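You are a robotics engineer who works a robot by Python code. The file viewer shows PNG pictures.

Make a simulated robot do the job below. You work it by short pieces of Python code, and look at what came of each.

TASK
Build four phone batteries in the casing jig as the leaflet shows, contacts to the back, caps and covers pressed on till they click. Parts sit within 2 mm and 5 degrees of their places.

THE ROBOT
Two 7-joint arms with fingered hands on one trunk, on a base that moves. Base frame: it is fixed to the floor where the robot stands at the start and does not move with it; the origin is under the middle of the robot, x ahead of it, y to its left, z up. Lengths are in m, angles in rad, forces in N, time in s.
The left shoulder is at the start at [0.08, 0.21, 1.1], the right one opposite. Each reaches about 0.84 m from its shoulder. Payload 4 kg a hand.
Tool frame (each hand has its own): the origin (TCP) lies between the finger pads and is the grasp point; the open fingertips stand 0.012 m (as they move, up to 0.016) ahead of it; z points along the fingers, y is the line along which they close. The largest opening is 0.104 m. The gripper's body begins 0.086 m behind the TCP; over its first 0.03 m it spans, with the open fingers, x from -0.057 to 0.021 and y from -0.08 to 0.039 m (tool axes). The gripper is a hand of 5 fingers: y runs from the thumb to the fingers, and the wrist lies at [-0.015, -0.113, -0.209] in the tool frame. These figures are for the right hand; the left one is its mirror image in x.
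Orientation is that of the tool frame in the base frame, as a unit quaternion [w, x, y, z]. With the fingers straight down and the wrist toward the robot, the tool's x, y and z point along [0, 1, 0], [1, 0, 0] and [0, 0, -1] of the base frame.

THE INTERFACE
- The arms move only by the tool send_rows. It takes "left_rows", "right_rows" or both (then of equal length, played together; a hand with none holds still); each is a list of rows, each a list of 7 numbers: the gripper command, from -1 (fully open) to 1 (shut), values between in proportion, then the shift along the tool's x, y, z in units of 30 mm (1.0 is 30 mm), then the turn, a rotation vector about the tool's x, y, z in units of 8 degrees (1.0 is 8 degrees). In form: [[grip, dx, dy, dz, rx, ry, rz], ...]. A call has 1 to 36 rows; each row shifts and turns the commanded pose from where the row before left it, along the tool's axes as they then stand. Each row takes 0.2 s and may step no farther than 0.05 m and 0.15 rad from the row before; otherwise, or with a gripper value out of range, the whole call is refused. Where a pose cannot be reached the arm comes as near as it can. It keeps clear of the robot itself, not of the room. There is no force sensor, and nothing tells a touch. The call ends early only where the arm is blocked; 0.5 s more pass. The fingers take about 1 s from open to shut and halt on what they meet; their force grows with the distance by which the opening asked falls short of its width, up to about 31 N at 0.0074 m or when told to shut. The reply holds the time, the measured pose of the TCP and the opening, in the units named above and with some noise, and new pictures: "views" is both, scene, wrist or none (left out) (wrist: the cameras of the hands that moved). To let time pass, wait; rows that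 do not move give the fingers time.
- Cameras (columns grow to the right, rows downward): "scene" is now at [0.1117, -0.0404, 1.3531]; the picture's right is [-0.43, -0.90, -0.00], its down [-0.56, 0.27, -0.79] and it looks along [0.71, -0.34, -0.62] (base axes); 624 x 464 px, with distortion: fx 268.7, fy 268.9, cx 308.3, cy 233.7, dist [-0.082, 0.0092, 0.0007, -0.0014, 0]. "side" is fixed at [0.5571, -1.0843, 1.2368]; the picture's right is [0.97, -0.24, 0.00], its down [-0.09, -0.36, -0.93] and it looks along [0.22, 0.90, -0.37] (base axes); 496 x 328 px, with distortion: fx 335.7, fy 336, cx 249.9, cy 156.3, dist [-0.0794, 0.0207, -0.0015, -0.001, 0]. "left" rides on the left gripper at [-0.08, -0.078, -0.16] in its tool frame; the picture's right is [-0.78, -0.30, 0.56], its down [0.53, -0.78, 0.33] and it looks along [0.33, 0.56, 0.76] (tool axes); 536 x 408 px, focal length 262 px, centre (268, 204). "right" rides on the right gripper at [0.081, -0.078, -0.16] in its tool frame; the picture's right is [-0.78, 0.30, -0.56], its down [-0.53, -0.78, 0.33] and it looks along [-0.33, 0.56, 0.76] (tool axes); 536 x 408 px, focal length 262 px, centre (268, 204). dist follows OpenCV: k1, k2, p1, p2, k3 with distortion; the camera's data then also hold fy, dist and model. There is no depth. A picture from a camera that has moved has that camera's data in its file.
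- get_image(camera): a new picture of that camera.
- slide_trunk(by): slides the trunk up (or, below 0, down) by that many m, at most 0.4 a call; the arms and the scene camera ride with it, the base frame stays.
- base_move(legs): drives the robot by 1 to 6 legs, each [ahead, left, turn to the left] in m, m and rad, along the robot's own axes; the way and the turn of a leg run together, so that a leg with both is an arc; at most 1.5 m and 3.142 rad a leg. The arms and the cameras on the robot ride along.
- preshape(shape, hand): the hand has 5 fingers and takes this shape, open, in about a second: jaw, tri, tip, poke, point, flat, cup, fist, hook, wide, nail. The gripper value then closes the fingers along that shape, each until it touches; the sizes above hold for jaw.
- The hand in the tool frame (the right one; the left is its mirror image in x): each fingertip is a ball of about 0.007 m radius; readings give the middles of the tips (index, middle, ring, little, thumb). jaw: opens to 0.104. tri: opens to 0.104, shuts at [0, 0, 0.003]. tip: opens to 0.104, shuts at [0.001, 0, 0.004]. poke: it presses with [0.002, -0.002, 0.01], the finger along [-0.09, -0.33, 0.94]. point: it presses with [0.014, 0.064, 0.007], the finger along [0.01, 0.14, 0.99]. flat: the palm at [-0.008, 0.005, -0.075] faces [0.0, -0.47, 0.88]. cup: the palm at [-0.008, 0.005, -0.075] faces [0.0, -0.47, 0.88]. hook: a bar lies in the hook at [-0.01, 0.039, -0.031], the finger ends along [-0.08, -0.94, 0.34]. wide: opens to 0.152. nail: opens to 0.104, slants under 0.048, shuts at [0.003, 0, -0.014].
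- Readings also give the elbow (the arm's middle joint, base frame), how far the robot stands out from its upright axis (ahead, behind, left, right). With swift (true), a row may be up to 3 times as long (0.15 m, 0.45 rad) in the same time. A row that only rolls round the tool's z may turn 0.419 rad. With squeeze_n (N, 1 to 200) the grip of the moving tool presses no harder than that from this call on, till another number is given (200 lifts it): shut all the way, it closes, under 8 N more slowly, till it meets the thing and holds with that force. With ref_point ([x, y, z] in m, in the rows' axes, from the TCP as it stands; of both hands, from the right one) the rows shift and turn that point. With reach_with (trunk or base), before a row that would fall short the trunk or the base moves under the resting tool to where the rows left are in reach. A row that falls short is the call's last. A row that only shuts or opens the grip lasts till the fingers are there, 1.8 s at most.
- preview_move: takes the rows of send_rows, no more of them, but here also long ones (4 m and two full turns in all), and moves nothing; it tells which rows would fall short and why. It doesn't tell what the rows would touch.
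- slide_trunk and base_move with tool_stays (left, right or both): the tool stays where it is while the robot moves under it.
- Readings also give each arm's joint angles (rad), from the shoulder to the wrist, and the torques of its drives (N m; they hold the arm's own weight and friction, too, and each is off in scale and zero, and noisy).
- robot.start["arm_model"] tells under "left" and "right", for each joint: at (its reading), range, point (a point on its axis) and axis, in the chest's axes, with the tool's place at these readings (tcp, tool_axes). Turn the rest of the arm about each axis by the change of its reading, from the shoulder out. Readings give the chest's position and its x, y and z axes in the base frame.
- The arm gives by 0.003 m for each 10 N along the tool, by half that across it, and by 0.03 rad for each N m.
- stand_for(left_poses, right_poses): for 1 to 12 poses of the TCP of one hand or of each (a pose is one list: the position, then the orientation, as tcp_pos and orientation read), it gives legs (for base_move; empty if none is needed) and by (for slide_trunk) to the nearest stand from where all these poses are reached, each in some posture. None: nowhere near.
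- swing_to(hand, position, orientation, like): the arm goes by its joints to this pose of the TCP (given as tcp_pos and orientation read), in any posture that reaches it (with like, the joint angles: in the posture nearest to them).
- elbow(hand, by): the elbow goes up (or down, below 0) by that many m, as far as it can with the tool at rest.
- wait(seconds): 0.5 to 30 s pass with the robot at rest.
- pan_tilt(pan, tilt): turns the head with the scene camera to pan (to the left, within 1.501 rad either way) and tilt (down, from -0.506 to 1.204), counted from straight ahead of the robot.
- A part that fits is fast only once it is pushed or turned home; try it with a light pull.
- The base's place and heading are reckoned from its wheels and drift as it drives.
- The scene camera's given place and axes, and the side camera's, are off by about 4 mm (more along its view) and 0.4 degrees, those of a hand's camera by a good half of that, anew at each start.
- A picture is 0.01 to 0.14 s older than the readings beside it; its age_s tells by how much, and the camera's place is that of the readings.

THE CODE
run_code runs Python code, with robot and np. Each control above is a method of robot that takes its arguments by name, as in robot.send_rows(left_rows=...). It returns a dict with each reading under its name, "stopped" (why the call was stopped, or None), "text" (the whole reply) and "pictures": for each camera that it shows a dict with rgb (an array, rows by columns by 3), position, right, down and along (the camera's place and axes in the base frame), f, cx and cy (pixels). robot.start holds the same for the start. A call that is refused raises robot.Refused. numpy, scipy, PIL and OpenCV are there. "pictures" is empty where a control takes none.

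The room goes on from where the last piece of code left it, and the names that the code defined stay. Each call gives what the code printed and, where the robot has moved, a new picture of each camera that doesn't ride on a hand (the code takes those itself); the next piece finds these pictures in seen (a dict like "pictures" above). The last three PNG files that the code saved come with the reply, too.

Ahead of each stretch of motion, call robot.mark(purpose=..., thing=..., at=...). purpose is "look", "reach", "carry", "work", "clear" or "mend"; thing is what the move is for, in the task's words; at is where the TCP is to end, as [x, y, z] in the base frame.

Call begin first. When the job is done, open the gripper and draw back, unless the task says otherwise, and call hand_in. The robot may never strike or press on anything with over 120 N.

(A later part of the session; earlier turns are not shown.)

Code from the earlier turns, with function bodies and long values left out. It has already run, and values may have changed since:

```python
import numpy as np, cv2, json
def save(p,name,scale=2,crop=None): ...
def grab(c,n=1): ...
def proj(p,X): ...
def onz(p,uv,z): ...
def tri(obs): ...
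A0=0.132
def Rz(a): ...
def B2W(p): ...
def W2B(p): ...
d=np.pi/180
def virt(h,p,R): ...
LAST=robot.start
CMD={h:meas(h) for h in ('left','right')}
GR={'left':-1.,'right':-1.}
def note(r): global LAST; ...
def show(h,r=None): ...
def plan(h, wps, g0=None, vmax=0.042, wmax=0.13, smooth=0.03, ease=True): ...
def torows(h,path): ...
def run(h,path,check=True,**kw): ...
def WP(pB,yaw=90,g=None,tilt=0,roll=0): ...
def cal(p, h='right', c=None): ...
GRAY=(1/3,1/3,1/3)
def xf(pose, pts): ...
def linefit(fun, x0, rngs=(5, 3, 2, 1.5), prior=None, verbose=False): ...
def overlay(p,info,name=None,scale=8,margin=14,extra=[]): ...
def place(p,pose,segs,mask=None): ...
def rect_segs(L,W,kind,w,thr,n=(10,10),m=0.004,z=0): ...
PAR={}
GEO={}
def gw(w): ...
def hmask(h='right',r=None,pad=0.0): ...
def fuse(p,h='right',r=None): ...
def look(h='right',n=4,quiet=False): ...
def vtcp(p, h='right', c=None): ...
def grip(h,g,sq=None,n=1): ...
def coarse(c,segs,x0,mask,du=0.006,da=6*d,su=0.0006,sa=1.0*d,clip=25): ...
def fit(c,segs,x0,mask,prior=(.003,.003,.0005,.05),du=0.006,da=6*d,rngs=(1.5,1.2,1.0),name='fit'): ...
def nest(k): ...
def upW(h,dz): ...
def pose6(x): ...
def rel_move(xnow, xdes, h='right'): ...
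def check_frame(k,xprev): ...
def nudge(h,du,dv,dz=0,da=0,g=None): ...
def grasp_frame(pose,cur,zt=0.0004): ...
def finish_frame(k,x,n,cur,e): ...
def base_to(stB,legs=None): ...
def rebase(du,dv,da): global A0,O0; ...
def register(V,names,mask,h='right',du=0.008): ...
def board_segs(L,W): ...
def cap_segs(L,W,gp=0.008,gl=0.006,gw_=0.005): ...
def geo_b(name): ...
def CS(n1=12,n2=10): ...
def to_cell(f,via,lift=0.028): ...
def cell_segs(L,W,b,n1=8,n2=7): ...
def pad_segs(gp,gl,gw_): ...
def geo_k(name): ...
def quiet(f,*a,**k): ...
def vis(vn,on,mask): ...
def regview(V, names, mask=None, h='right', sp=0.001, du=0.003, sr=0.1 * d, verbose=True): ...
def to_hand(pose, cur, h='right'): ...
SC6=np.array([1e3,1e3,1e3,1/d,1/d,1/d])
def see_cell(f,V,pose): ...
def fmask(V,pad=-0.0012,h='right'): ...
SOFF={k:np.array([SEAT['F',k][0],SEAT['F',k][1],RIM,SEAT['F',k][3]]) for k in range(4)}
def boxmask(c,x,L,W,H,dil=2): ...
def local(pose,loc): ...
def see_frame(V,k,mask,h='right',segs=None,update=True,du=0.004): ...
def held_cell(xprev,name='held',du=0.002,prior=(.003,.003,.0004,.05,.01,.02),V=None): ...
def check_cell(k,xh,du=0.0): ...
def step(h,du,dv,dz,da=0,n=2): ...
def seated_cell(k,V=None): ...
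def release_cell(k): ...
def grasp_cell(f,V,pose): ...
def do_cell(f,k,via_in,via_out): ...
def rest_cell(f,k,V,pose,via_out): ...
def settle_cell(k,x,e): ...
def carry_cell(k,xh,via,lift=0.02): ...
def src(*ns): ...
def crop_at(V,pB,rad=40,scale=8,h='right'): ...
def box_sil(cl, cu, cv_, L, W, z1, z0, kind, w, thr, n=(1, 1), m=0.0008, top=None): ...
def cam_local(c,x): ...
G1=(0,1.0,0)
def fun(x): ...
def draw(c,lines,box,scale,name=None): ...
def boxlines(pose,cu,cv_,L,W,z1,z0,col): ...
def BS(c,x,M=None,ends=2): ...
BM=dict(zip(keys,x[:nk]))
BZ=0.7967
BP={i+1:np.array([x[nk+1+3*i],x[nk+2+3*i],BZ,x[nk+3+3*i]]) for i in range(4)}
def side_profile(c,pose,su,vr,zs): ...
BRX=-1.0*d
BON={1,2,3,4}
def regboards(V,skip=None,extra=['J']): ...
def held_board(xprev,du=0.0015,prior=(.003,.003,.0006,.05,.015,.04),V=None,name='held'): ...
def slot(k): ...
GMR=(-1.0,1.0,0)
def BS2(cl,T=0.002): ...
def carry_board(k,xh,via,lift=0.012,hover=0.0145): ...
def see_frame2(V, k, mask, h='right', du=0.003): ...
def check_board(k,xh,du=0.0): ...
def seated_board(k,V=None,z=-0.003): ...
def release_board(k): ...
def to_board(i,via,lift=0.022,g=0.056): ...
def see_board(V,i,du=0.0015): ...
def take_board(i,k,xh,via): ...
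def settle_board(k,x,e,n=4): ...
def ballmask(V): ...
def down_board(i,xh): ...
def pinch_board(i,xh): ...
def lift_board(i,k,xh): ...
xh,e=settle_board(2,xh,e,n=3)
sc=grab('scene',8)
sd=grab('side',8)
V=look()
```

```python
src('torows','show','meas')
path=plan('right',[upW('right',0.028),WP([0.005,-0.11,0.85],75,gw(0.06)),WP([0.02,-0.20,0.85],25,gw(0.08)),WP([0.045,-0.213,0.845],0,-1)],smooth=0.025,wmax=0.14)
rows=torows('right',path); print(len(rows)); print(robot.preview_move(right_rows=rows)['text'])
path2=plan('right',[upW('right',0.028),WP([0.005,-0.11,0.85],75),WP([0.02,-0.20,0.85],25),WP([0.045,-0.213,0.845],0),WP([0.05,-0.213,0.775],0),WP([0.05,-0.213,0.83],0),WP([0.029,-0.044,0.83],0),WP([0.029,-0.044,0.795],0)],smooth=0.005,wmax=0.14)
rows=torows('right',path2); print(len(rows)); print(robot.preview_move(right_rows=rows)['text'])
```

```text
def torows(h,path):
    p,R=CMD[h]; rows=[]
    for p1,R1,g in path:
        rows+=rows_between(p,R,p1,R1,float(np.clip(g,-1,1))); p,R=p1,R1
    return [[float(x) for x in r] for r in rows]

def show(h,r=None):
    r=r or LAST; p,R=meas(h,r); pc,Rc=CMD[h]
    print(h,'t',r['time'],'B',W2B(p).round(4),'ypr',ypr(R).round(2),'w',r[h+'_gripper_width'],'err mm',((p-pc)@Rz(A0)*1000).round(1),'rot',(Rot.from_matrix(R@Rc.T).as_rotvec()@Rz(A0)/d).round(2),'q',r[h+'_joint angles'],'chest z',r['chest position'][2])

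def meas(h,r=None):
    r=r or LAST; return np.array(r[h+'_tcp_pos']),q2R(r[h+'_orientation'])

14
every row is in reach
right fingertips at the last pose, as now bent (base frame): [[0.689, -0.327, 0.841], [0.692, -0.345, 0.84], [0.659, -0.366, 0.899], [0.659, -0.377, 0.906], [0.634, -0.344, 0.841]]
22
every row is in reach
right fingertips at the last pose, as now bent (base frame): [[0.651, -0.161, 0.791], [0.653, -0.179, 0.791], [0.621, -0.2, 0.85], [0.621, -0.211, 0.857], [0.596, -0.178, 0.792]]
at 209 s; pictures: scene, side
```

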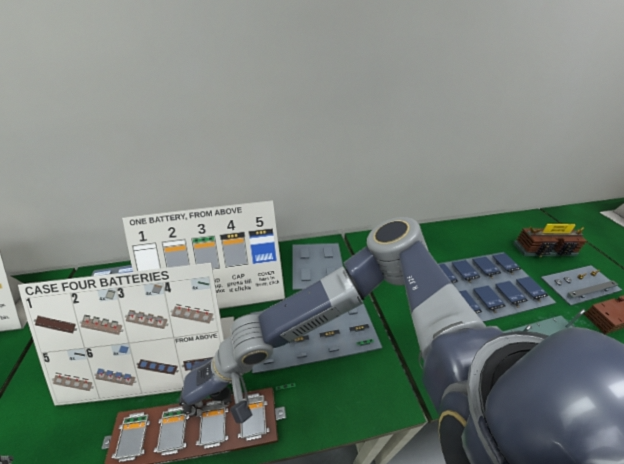

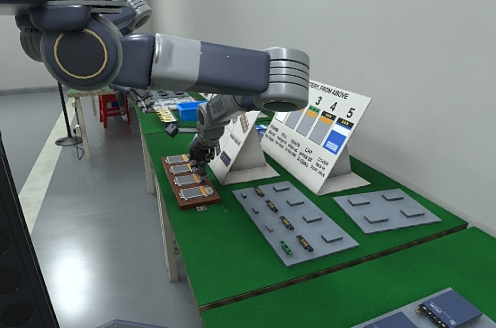

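```python
robot.mark(purpose='mend',thing='fallen board 3',at=B2W([0.05,-0.213,0.778]).tolist())
run('right',path,squeeze_n=200)
r=note(robot.preshape(shape='nail',hand='right')); GR['right']=-1; show('right'); print(r['text'][:1500]); print(np.array(r['right_fingertips'])*1e3)
V=look(); save(V,'a.png',2)
```

```text
right t 212.7 B [ 0.045  -0.2124  0.8438] ypr [0.01 0.1  0.24] w 0.1031 err mm [-0.   0.6 -1.2] rot [0.1  0.24 0.01] q [0.826, 0.761, -1.953, 2.138, 0.052, -1.759, 1.538] chest z 1.2002
right t 213.6 B [ 0.0451 -0.2124  0.8438] ypr [0.17 0.1  0.24] w 0.1006 err mm [ 0.1  0.6 -1.2] rot [0.1  0.24 0.17] q [0.826, 0.763, -1.953, 2.14, 0.052, -1.758, 1.536] chest z 1.2002
time: 213.6
left_tcp_pos: [0.4301, 0.1169, 0.9289]
left_orientation: [0.159, 0.901, 0.398, 0.071]
left_gripper_width: 0.1038
left_shape: jaw
left_fingertips: [[-0.0059, 0.0577, 0.0029], [0.0112, 0.0594, 0.0049], [0.0279, 0.0602, -0.0004], [0.043, 0.0578, -0.0201], [-0.0001, -0.0593, 0.0023]]
left_joint angles: [0.555, 1.772, 2.26, 1.445, -1.744, -1.92, -2.974]
left_joint torques: [-0.77, 13.38, -4.12, 0.13, 0.24, -1.17, -0.3]
left_elbow: [0.4622, 0.067, 1.2703]
right_tcp_pos: [0.6609, -0.3394, 0.8438]
right_orientation: [-0.002, 0.657, 0.754, -0.001]
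right_gripper_width: 0.1006
right_shape: nail
right_fingertips: [[0.0012, 0.0558, 0.0034], [-0.0098, -0.0032, -0.0416], [-0.0254, -0.0079, -0.0546], [-0.0359, -0.0077, -0.0621], [-0.0002, -0.0608, 0.0022]]
right_joint angles: [0.826, 0.763, -1.953, 2.14, 0.052, -1.758, 1.536]
right_joint torques: [-0.36, 5.96, 2.05, 4.16, -0.95, 0.07, -0.05]
right_elbow: [0.626, -0.6524, 0.9882]
trunk travel left (down, up): [-0.575, 0.265]
robot x, y, heading: [0.2884, -0.3853, 0.396]
stands out: [0.428, 0.27, 0.635, 0.447]
chest position: [0.2884, -0.384, 1.2002]
chest axes: [[0.9232, 0.3843, -0.0022], [-0.3843, 0.9232, -0.0007], [0.0017, 0.0015, 1.0]]
head pan, tilt: [-0.447, 0.663]
[[  1.2  55.8   3.4]
 [ -9.8  -3.2 -41.6]
 [-25.4  -7.9 -54.6]
 [-35.9  -7.7 -62.1]
 [ -0.2 -60.8   2.2]]
cam tcp [ 0.0444 -0.2135  0.8436] [0.13 0.08 0.19] minus read [-0.69 -1.1  -0.18] minus cmd [-0.6  -0.54 -1.38] tips [[0.0012, 0.0558, 0.0034], [-0.0098, -0.0032, -0.0416]] [-0.0002, -0.0608, 0.0022]
at 214 s; pictures: scene, side, a.png
```

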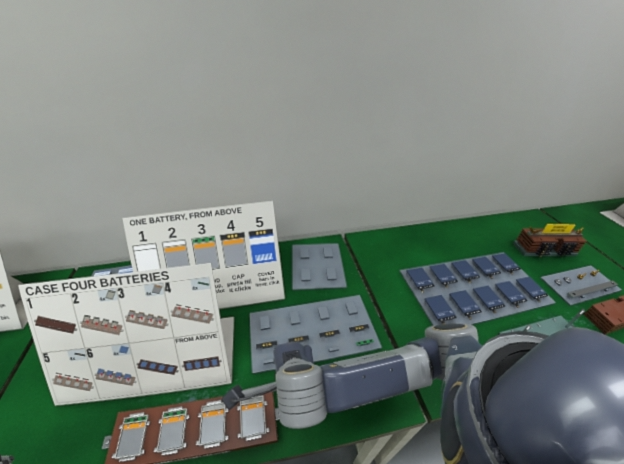

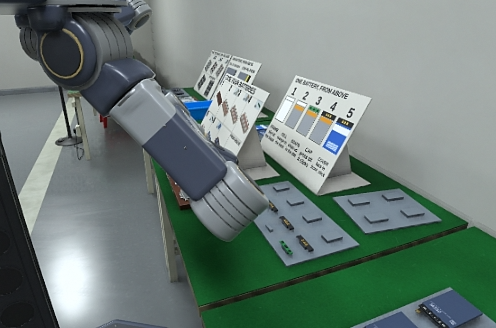

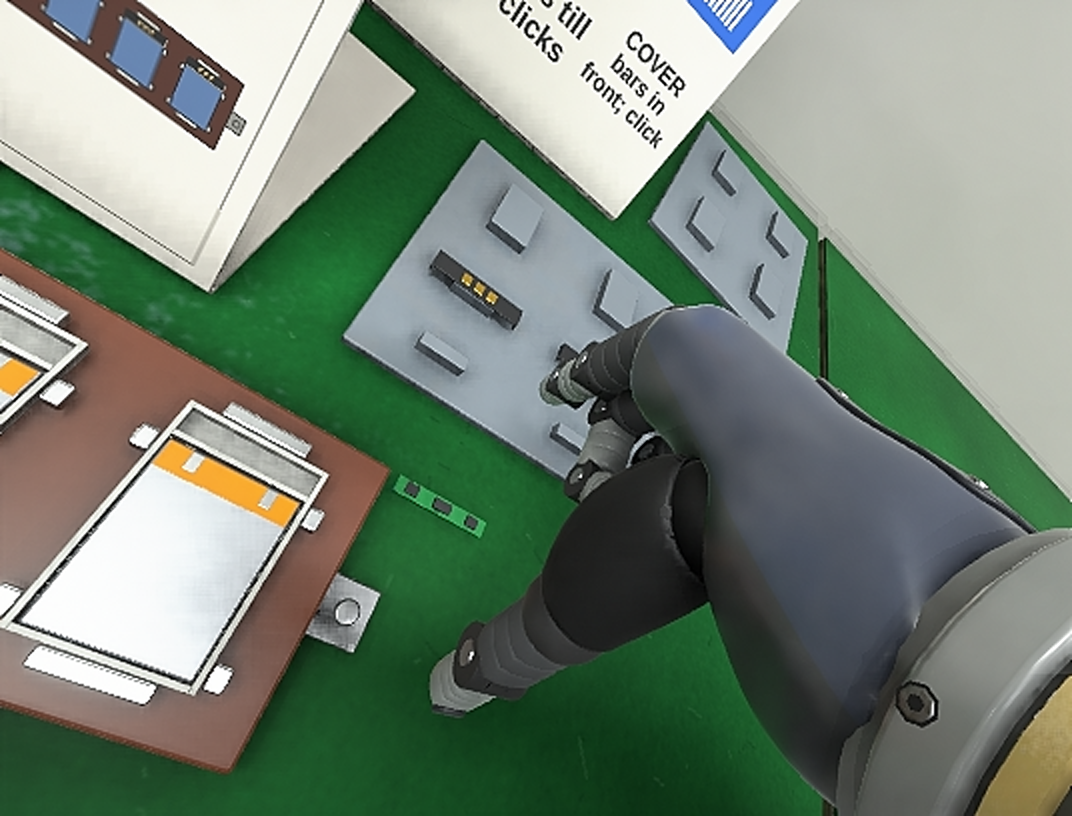

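```python
def nmask(V,pad=0.0):
    # hand mask for the nail shape: index and thumb as they stand, the rest curled
    t=np.array(V['tips']); t2=t.copy(); t2[1]=t[0]; m=hmask('right',{'right_fingertips':t2},pad=pad).astype(np.uint8)
    cv2.fillPoly(m,[np.array([(281,250),(283,232),(296,200),(318,185),(330,240),(292,252)],np.int32)],1); return m>0
def BS3(cl):
    M=BM; S=[(s[0],s[1],'+',G1,5) for s in box_sil(cl,0,0,M['L'],M['W'],0,0,'+',G1,5,n=(2,14))]
    for p,l,w in ((M['p1'],M['l1'],M['w1']),(0,M['l1'],M['w0']),(-M['p1'],M['l1'],M['w1'])):
        S+=box_sil(cl,0,p,l,w,M['hc'],0,'-',GMR,4,n=(2,0),m=0.0008)
        S+=[s for s in box_sil(cl,0,p,l,w,M['hc'],0,'-',GMR,4,n=(0,2),m=0.0008) if s[0][2]==0]
    return S
mk=nmask(V); c=regview(V,['J','TC','K1'],mk); print(W2B(vtcp(c)[0]))
VN0=(c,mk)
p0=W2B(onz(c,[[220.5,253.5]],0.7845))[0]; x0=np.r_[p0,0]
xF,info=fit(c,BS3(cam_local(c,x0)),x0,mk,prior=(.003,.003,.00002,.1),du=0.003,da=8*d,name='fallen')
fit(c,BS3(cam_local(c,x0)),xF,mk,prior=(.01,.01,.01,.1),du=0,name='fallen z free')
overlay(V,info,'a.png',scale=12,margin=20)
save(V,'b.png',10,crop=(205,115,275,195))
```

```text
regview [-0.28  1.41 -0.86 -0.14  0.04  0.03] sd [0.04 0.05 0.1 ] 65 0.118
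[ 0.04502681 -0.21440408  0.84456755]
fallen [  52.97 -206.36  784.5     0.4 ] sd [0.04 0.06 0.02 0.16] 50 / 50 0.181
fallen z free [  53.69 -206.93  782.62    0.41] sd [0.16 0.13 0.42 0.11] 50 / 50 0.124
at 214 s; pictures: a.png, b.png
```

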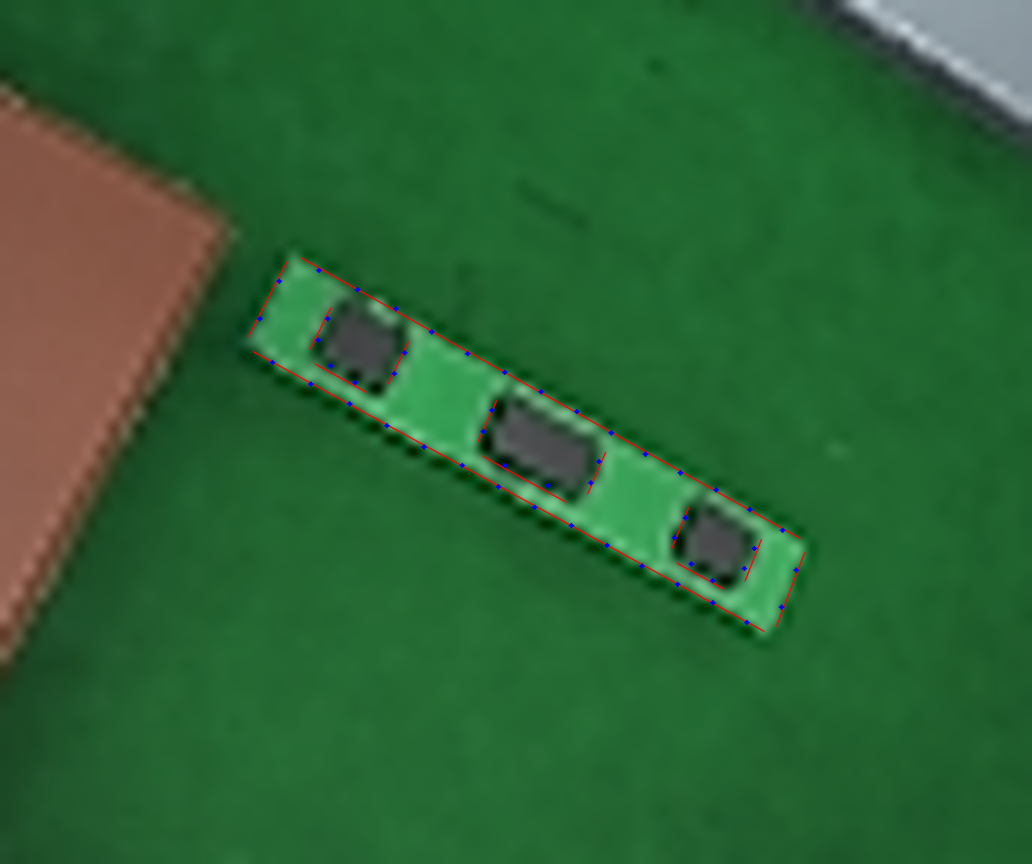

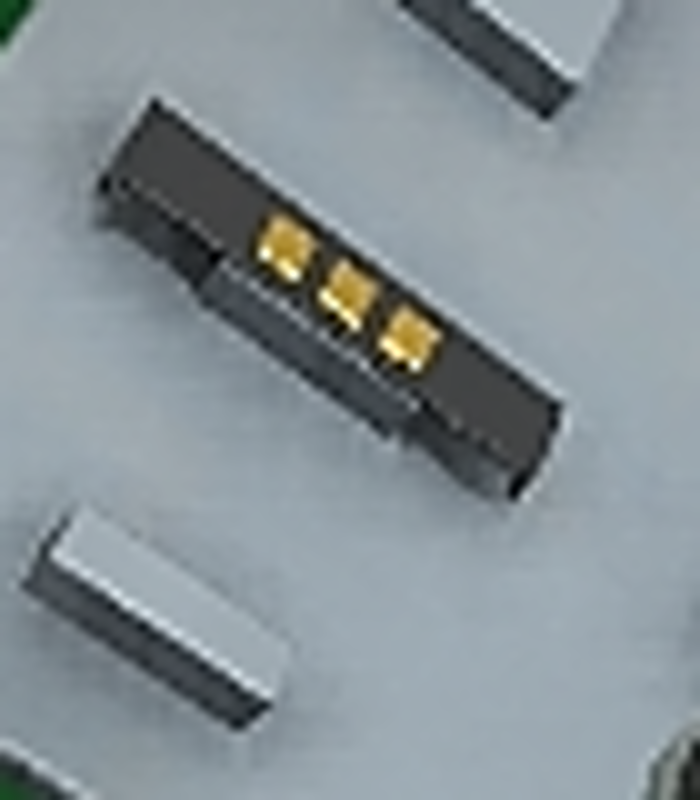

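```python
run('right',plan('right',[WP([0.0525,-0.2085,0.822],0.4,gw(0.03)),WP([0.0535,-0.2092,0.801],0.4,gw(0.018))],vmax=0.012,smooth=0.005))
grip('right',gw(0.018)) if abs(LAST['right_gripper_width']-0.018)>0.003 else None
V=look(); print(np.array(LAST['right_fingertips'])*1e3)
save(V,'a.png',2); save(V,'b.png',9,crop=(200,180,310,300)); save(grab('left',4),'c.png',8,crop=(320,40,420,120))
```

```text
right t 215.1 B [ 0.0552 -0.2101  0.7998] ypr [0.17 0.1  0.24] w 0.0276 err mm [ 1.7 -0.9 -1.2] rot [ 0.1   0.24 -0.23] q [0.864, 0.756, -2.058, 2.012, 0.005, -1.607, 1.588] chest z 1.2003
right t 215.9 B [ 0.0552 -0.21    0.8   ] ypr [0.17 0.1  0.24] w 0.0173 err mm [ 1.7 -0.8 -1. ] rot [ 0.1   0.24 -0.23] q [0.864, 0.756, -2.056, 2.012, 0.007, -1.607, 1.588] chest z 1.2003
cam tcp [ 0.0552 -0.2116  0.8005] [0.12 0.09 0.14] minus read [-0.03 -1.66  0.48] minus cmd [ 1.68 -2.44 -0.52] tips [[0.0027, 0.0154, -0.0127], [-0.0091, -0.0044, -0.0482]] [0.0029, -0.0172, -0.0152]
[[  2.7  15.4 -12.7]
 [ -9.1  -4.4 -48.2]
 [-25.4  -7.9 -54.6]
 [-35.9  -7.7 -62.1]
 [  2.9 -17.2 -15.2]]
at 216 s; pictures: scene, side, a.png, b.png, c.png
```

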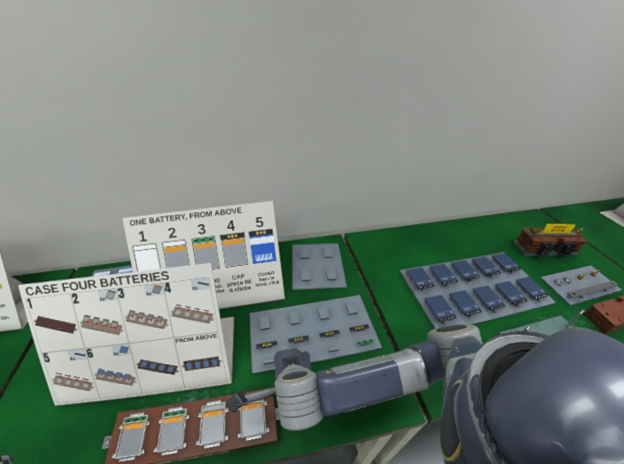

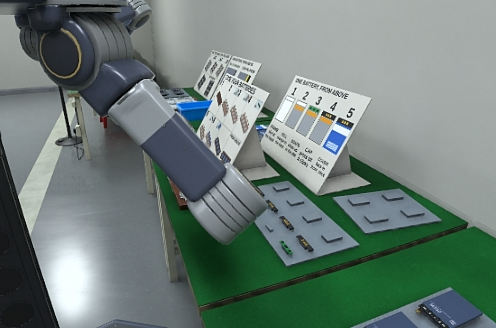

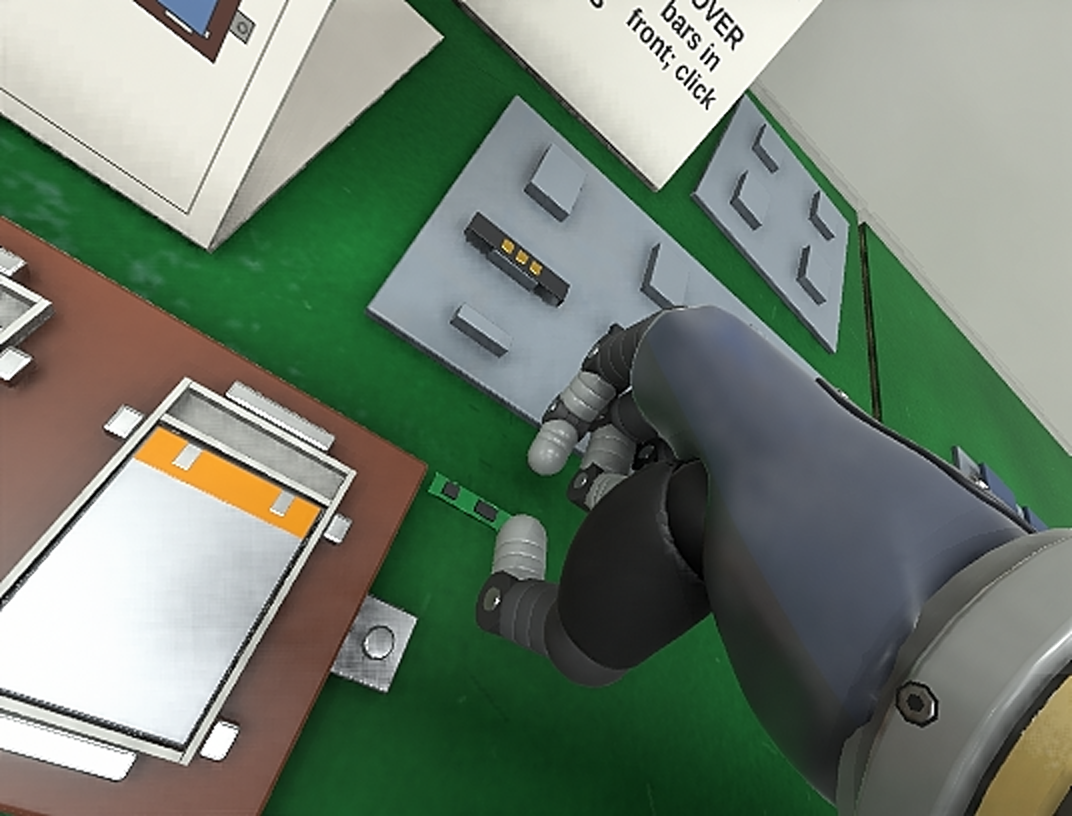

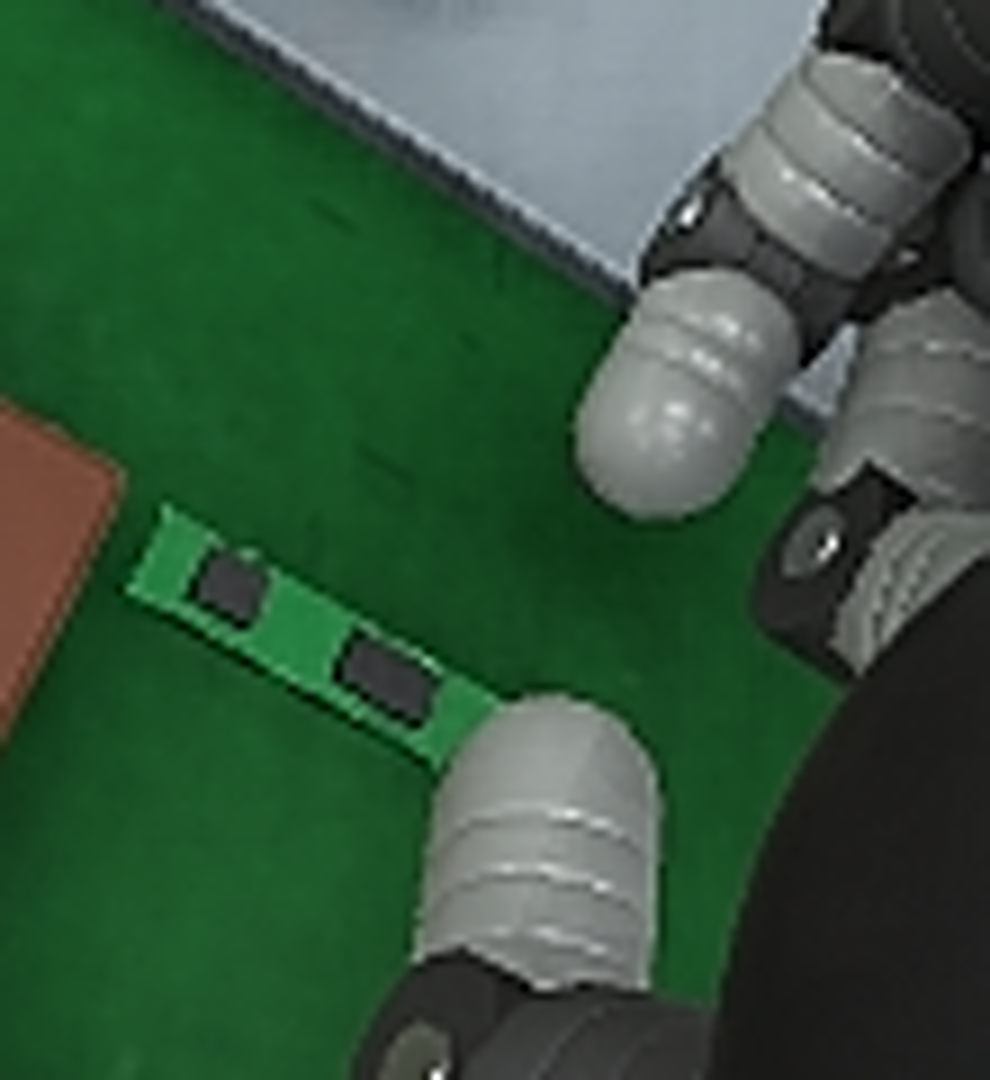

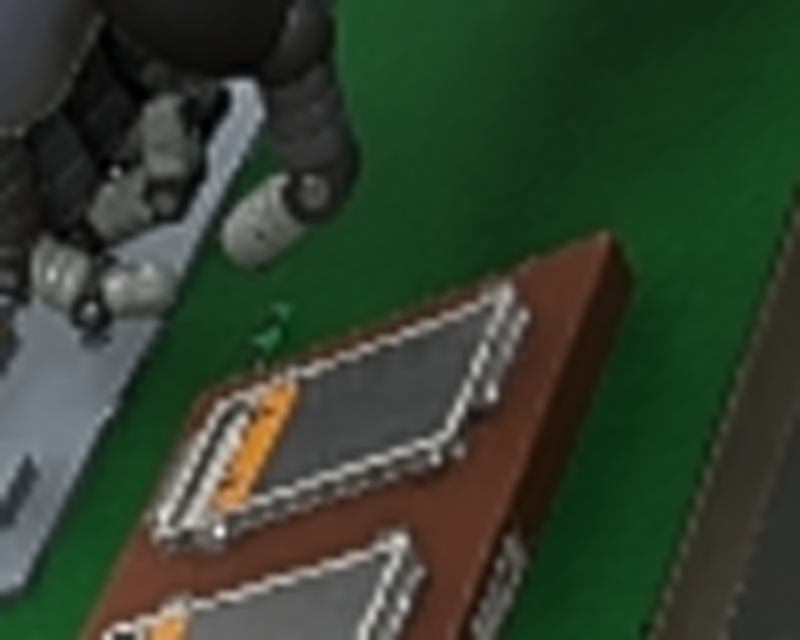

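```python
def nmask(V,pad=0.0):
    # hand mask for the nail shape at small openings
    t=np.array(V['tips']); c=cal(virt('right',np.zeros(3),np.eye(3))); m=np.zeros((408,536),np.uint8)
    P=lambda X:tuple(int(round(a)) for a in proj(c,X)[0]); e=int(round(pad*1400))
    cv2.line(m,P(t[0]),P(t[0]+[0,0.02,-0.005]),1,2*(10+e)); cv2.line(m,P(t[0]+[0,0.02,-0.005]),(315,172),1,2*(14+e))
    cv2.line(m,P(t[4]),P(t[4]+[0,-0.024,-0.002]),1,2*(14+e)); cv2.line(m,P(t[4]+[0,-0.024,-0.002]),(295,322),1,2*(20+e))
    cv2.fillPoly(m,[np.array([(281,250),(283,232),(296,200),(313,185),(335,149),(358,149),(410,186),(520,261),(536,260),(536,408),(416,408),(373,360),(351,304),(300,346),(275,330),(277,288),(283,260)],np.int32)],1); return m>0
mk=nmask(V,0.0005); c=regview(V,['J','TC','K1'],mk); cur=vtcp(c); print(W2B(cur[0]))
VN1=(c,mk)
xF,info=linefit(lambda x:sum([place(cc,x,BS3(cam_local(cc,x0)),m_) for cc,m_ in (VN0,VN1)],[]),xF,rngs=(2,1.3,1.0),prior=np.array([.003,.003,.003,.1]))
print((xF*SC6[:4]).round(2),(info['sd']*SC6[:4]).round(2),info['n'],info['rms']); overlay(V,info,'a.png',scale=10,margin=30)
im=V['rgb'].copy(); im[mk]=im[mk]//2+[100,0,0]; save(im.astype(np.uint8),'b.png',4,crop=(200,140,380,360))
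```

```text
regview [ 0.33  1.05 -0.06 -0.13 -0.02  0.02] sd [0.03 0.02 0.08] 59 0.126
[ 0.05486645 -0.21185303  0.80029693]
[  53.7  -206.94  782.53    0.5 ] [0.13 0.11 0.32 0.1 ] 81 0.132
at 216 s; pictures: a.png, b.png
```

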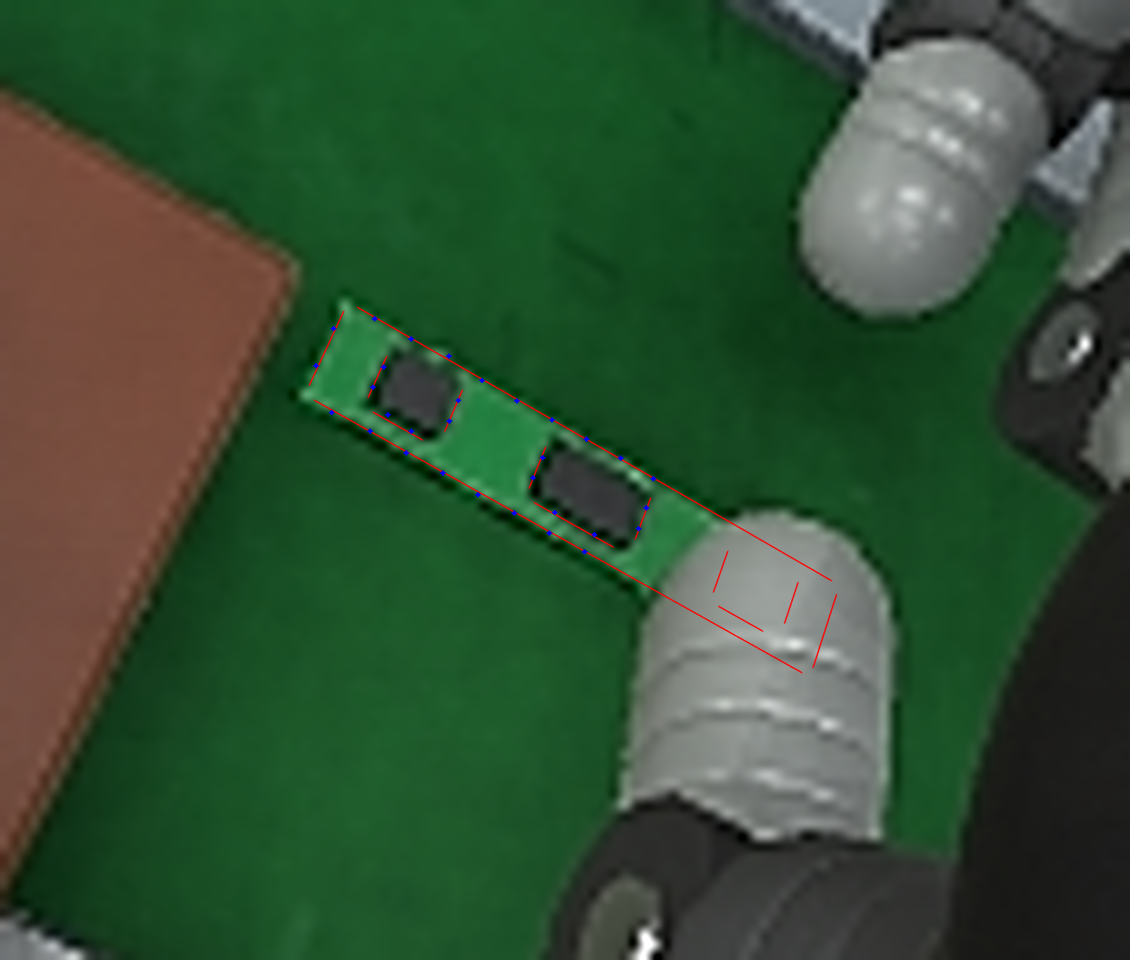

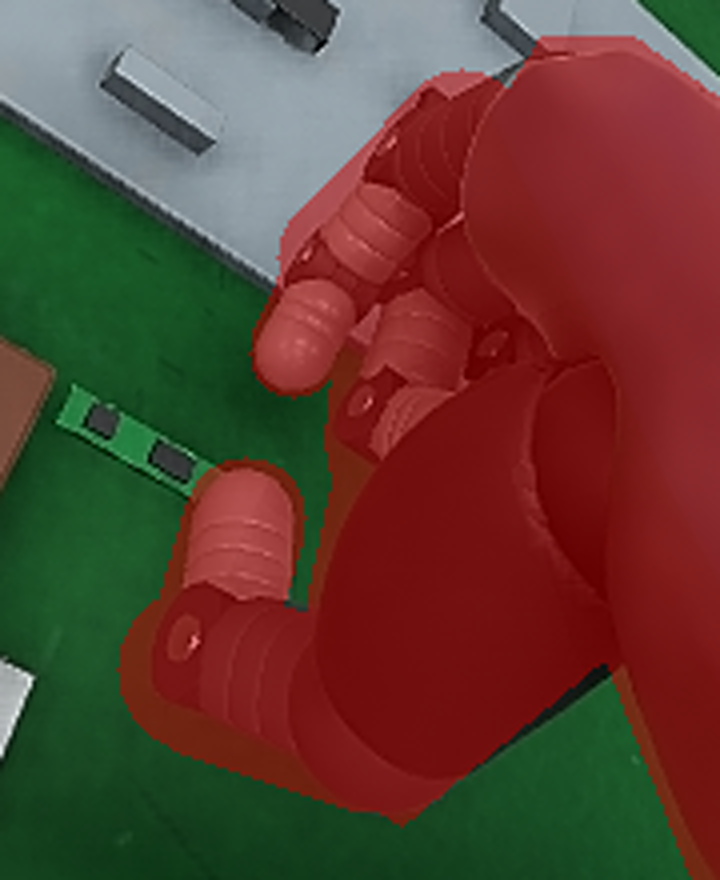

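```python
Lf=grab('left',6); Lf2=fuse(Lf,'left'); 
mL=np.zeros((408,536),bool); mL[:,:262]=True
def regany(c,names,mask=None,du=0.006,sp=0.004,sr=0.4*d,extra=[]):
    # any camera, moved so that the known things fit
    segs=[]
    for pose,S in [GEO[on](PAR) for on in names]+extra:
        A=W2B(xf(pose,[s[0] for s in S])); B=W2B(xf(pose,[s[1] for s in S])); segs+=[(A[i],B[i])+tuple(s[2:]) for i,s in enumerate(S)]
    cen=np.mean([s[0] for s in segs],0); segs=[(s[0]-cen,s[1]-cen)+tuple(s[2:]) for s in segs]
    x0=np.r_[cen,0,0,0]; x1=coarse(c,segs,x0,mask,du,1*d,sa=0.25*d) if du else x0
    x,info=linefit(lambda x:place(c,x,segs,mask),x1,rngs=(1.5,1.2,1.0),prior=np.array([sp,sp,sp,sr,sr,sr]))
    M=Rz(A0)@pose6(x).T@Rz(-A0); q=dict(c); q['position']=B2W(cen)+M@(c['position']-B2W(x[:3]))
    for k in ('right','down','along'): q[k]=M@c[k]
    print('regany',((x-x0)*SC6).round(2),'sd',(info['sd']*SC6).round(2),info['n'],info['rms']); return q,info
fr_r=[(s[0],s[1],'r',GRAY,8) for s in rect_segs(PAR['FL'],PAR['FW'],'r',GRAY,8,n=(10,6))]
cL,infoL=regany(Lf2,[],mL,du=0.008,extra=[(nest(k)+SOFF[k],fr_r) for k in range(4)])
overlay(Lf2,infoL,'a.png',scale=5)
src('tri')
for nm,ur,ul in (('thumb pin',(247.5,299),(359,63.5)),('index pin',(276.5,203.5),(331,78.5))):
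    X=tri([c,cL],[ur,ul]); X=X[0] if isinstance(X,tuple) else X; print(nm,W2B(X).round(4),(cur[1].T@(X-cur[0])*1e3).round(1))
print('tab',W2B(onz(c,[[188,299],[209,308],[194,346],[188,321]],0.784)).round(4),'plate corner',W2B(onz(c,[[213.5,232.5]],0.796)).round(4))
```

```text
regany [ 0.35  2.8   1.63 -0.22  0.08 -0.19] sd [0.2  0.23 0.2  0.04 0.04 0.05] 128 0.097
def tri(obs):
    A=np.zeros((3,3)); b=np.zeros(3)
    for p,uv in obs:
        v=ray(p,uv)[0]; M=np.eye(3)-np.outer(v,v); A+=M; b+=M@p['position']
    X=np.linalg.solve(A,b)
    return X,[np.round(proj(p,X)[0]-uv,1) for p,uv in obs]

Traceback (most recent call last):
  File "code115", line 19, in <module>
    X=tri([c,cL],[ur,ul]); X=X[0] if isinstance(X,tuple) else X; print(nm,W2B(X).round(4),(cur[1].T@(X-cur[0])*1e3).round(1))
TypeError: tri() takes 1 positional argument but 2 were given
at 216 s; pictures: a.png
```

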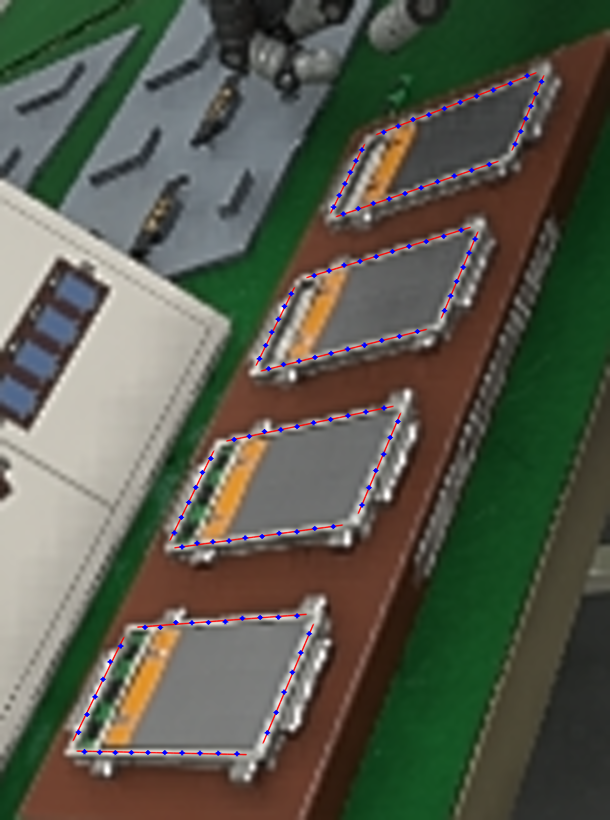

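```python
for nm,ur,ul in (('thumb pin',(247.5,299),(358.6,63.3)),('index pin',(276.5,203.5),(330.8,78.3))):
    X,rr=tri([(c,ur),(cL,ul)]); print(nm,W2B(X).round(4),(cur[1].T@(X-cur[0])*1e3).round(1),rr)
print('tab',W2B(onz(c,[[188,299],[209,308],[194,346],[188,321]],0.784)).round(4),'plate corner',W2B(onz(c,[[213.5,232.5]],0.796)).round(4))
```

```text
thumb pin [ 0.0155 -0.2039  0.8222] [  8.2 -39.3 -21.7] [array([0. , 0.4]), array([-0.1,  0.1])]
index pin [ 0.0858 -0.2027  0.818 ] [  9.1  31.  -17.8] [array([-0.1,  0.6]), array([-0.2,  0. ])]
tab [[ 0.009  -0.183   0.784 ]
 [ 0.0095 -0.1984  0.784 ]
 [-0.0134 -0.1991  0.784 ]
 [-0.0024 -0.189   0.784 ]] plate corner [[ 0.0517 -0.1757  0.796 ]]
at 216 s; pictures: none, as the robot has not moved
```

```python
def tq(h='right'): print('torques',LAST[h+'_joint torques'],'tips',(np.array(LAST[h+'_fingertips'])[[0,4]]*1e3).round(1).tolist())
tq(); p,R=CMD['right']; D=Rz(A0)@[-0.0003,0.0018,0]
run('right',[(p+D+[0,0,z],R,GR['right']) for z in (-0.008,-0.015,-0.020,-0.0232)],check=False); tq()
V=look(); mk=nmask(V,0.0005); c=regview(V,['J','TC','K1'],mk); cur=vtcp(c); print(W2B(cur[0]))
x,info=fit(c,BS3(cam_local(c,xF)),xF,mk,prior=(.003,.003,.00002,.1),du=0.002,da=2*d,name='fallen'); print('board in tool',(cur[1].T@(B2W(x[:3])-cur[0])*1e3).round(2))
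overlay(V,info,'a.png',scale=10,margin=36)
```

```text
torques [-0.43, 6.05, 2.13, 4.33, -0.96, -0.02, -0.06] tips [[2.7, 15.4, -12.7], [2.9, -17.2, -15.2]]
right t 217.1 B [ 0.0548 -0.2075  0.7772] ypr [0.01 0.1  0.24] w 0.0175 err mm [ 1.6 -0.1 -0.6] rot [ 0.1   0.24 -0.39] q [0.873, 0.733, -2.105, 1.948, -0.03, -1.55, 1.62] chest z 1.2003
torques [-0.11, 6.13, 1.94, 4.51, -0.95, 0.04, -0.04] tips [[2.2, 15.7, -14.2], [2.9, -17.2, -15.2]]
cam tcp [ 0.0551 -0.208   0.7766] [0.15 0.1  0.16] minus read [ 0.31 -0.54 -0.55] minus cmd [ 1.95 -0.65 -1.15] tips [[0.0022, 0.0157, -0.0142], [-0.0091, -0.0044, -0.0482]] [0.0029, -0.0172, -0.0152]
regview [ 0.63  1.69  0.08 -0.14 -0.04  0.07] sd [0.02 0.02 0.05] 56 0.104
[ 0.05436571 -0.20946035  0.77684646]
fallen [  53.62 -206.79  782.54    0.5 ] sd [0.04 0.04 0.02 0.19] 34 / 50 0.165
board in tool [ 2.69 -0.74 -5.68]
at 217 s; pictures: scene, side, a.png
```

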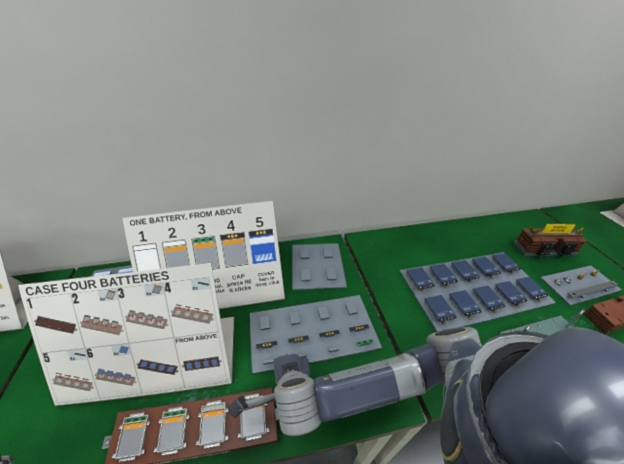

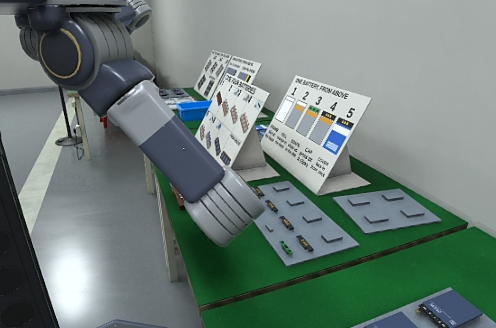

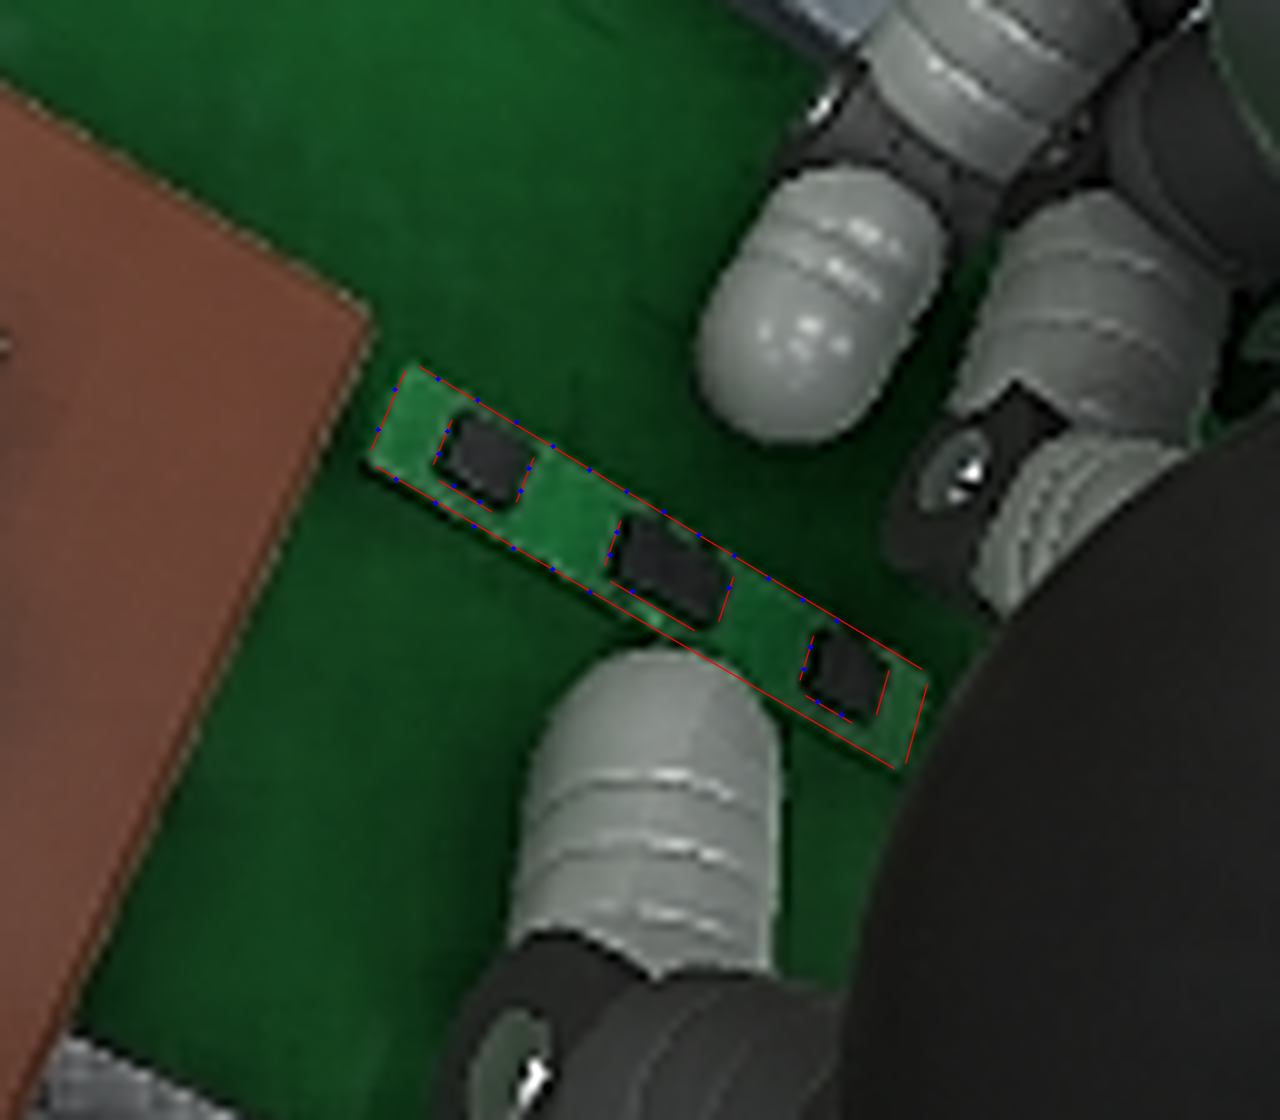

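```python
nudge('right',0,0,-0.0035); tq()
V=look(); mk=nmask(V,0.0005); c=regview(V,['J','TC','K1'],mk); cur=vtcp(c); print(W2B(cur[0]))
x,info=fit(c,BS3(cam_local(c,xF)),xF,mk,prior=(.003,.003,.00002,.1),du=0.002,da=2*d,name='fallen'); print('board in tool',(cur[1].T@(B2W(x[:3])-cur[0])*1e3).round(2))
overlay(V,info,'a.png',scale=10,margin=36)
```

```text
right t 217.6 B [ 0.0544 -0.2082  0.775 ] ypr [0.17 0.1  0.24] w 0.0175 err mm [ 1.2 -0.8  0.7] rot [ 0.1   0.24 -0.23] q [0.874, 0.731, -2.112, 1.943, -0.035, -1.545, 1.625] chest z 1.2003
torques [-0.08, 5.25, 1.94, 4.28, -1.0, 0.02, -0.01] tips [[2.2, 15.7, -14.2], [2.9, -17.2, -15.2]]
cam tcp [ 0.0548 -0.2094  0.7755] [0.07 0.14 0.22] minus read [ 0.34 -1.27  0.51] minus cmd [ 1.59 -2.03  1.21] tips [[0.0022, 0.0157, -0.0142], [-0.0091, -0.0044, -0.0482]] [0.0029, -0.0172, -0.0152]
regview [ 0.72  0.77  0.77 -0.14 -0.02  0.1 ] sd [0.02 0.01 0.05] 57 0.095
[ 0.05390164 -0.20956282  0.77448091]
fallen [  53.62 -206.78  782.54    0.57] sd [0.06 0.05 0.03 0.22] 33 / 50 0.195
board in tool [ 2.8  -0.28 -8.05]
at 218 s; pictures: scene, side, a.png
```

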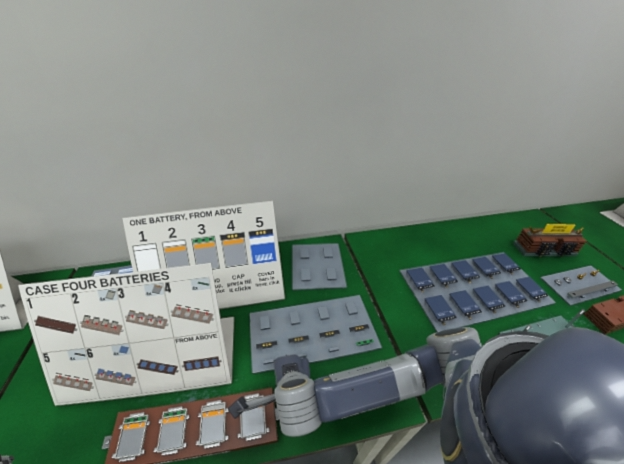

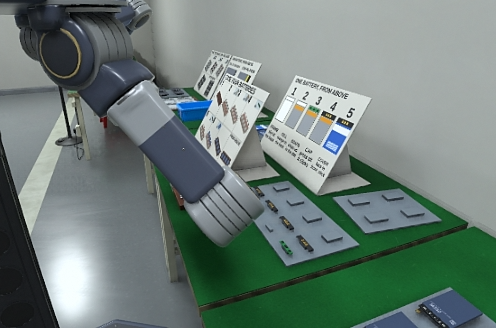

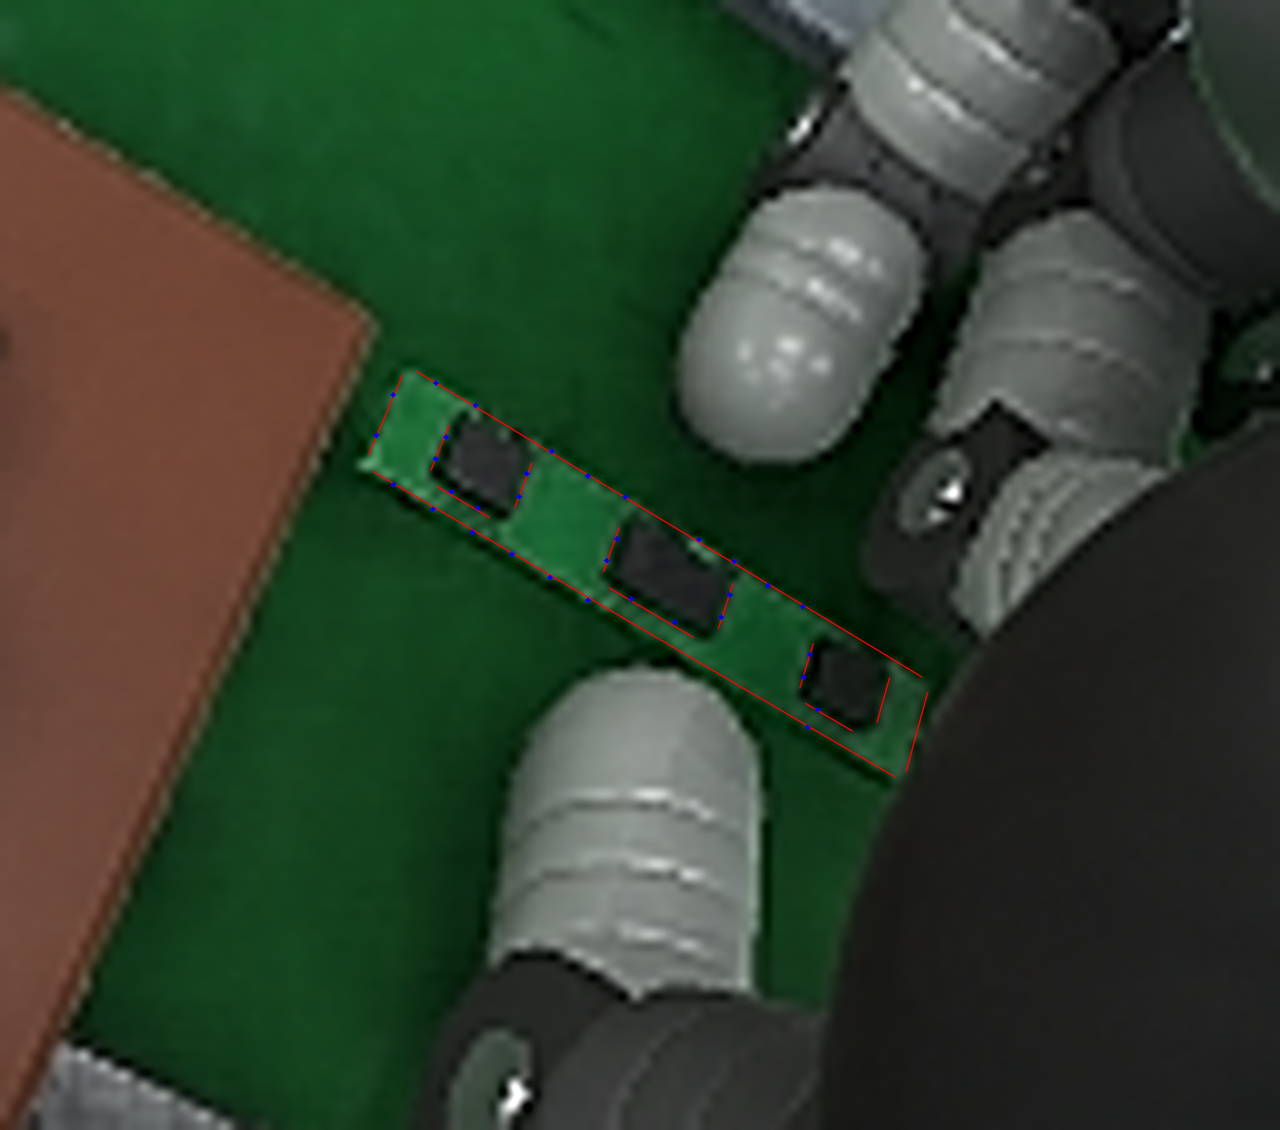

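```python
nudge('right',0,0,-0.0016); tq()
V=look(); mk=nmask(V,0.0005); c=regview(V,['J','TC','K1'],mk); cur=vtcp(c); print(W2B(cur[0]))
x,info=fit(c,BS3(cam_local(c,xF)),xF,mk,prior=(.003,.003,.00002,.1),du=0.002,da=2*d,name='fallen'); print('board in tool',(cur[1].T@(B2W(x[:3])-cur[0])*1e3).round(2))
overlay(V,info,'a.png',scale=10,margin=36)
```

```text
right t 218.2 B [ 0.0534 -0.2087  0.7732] ypr [0.17 0.25 0.06] w 0.0177 err mm [ 0.2 -1.3  0.5] rot [ 0.25  0.07 -0.23] q [0.878, 0.731, -2.117, 1.939, -0.037, -1.538, 1.628] chest z 1.2004
torques [-0.08, 6.28, 1.9, 3.92, -0.8, 0.04, -0.08] tips [[2.2, 15.7, -14.2], [2.9, -17.2, -15.2]]
cam tcp [ 0.0527 -0.2088  0.7732] [0.13 0.21 0.18] minus read [-0.68 -0.13 -0.05] minus cmd [-0.52 -1.44  0.45] tips [[0.0022, 0.0157, -0.0142], [-0.0091, -0.0044, -0.0482]] [0.0029, -0.0172, -0.0152]
regview [-0.69  0.75  0.45 -0.11  0.    0.03] sd [0.02 0.02 0.05] 57 0.114
[ 0.05371219 -0.20952431  0.77273118]
fallen [  53.61 -206.8   782.54    0.49] sd [0.05 0.05 0.02 0.21] 37 / 50 0.183
board in tool [ 2.76 -0.11 -9.79]
at 218 s; pictures: scene, side, a.png
```

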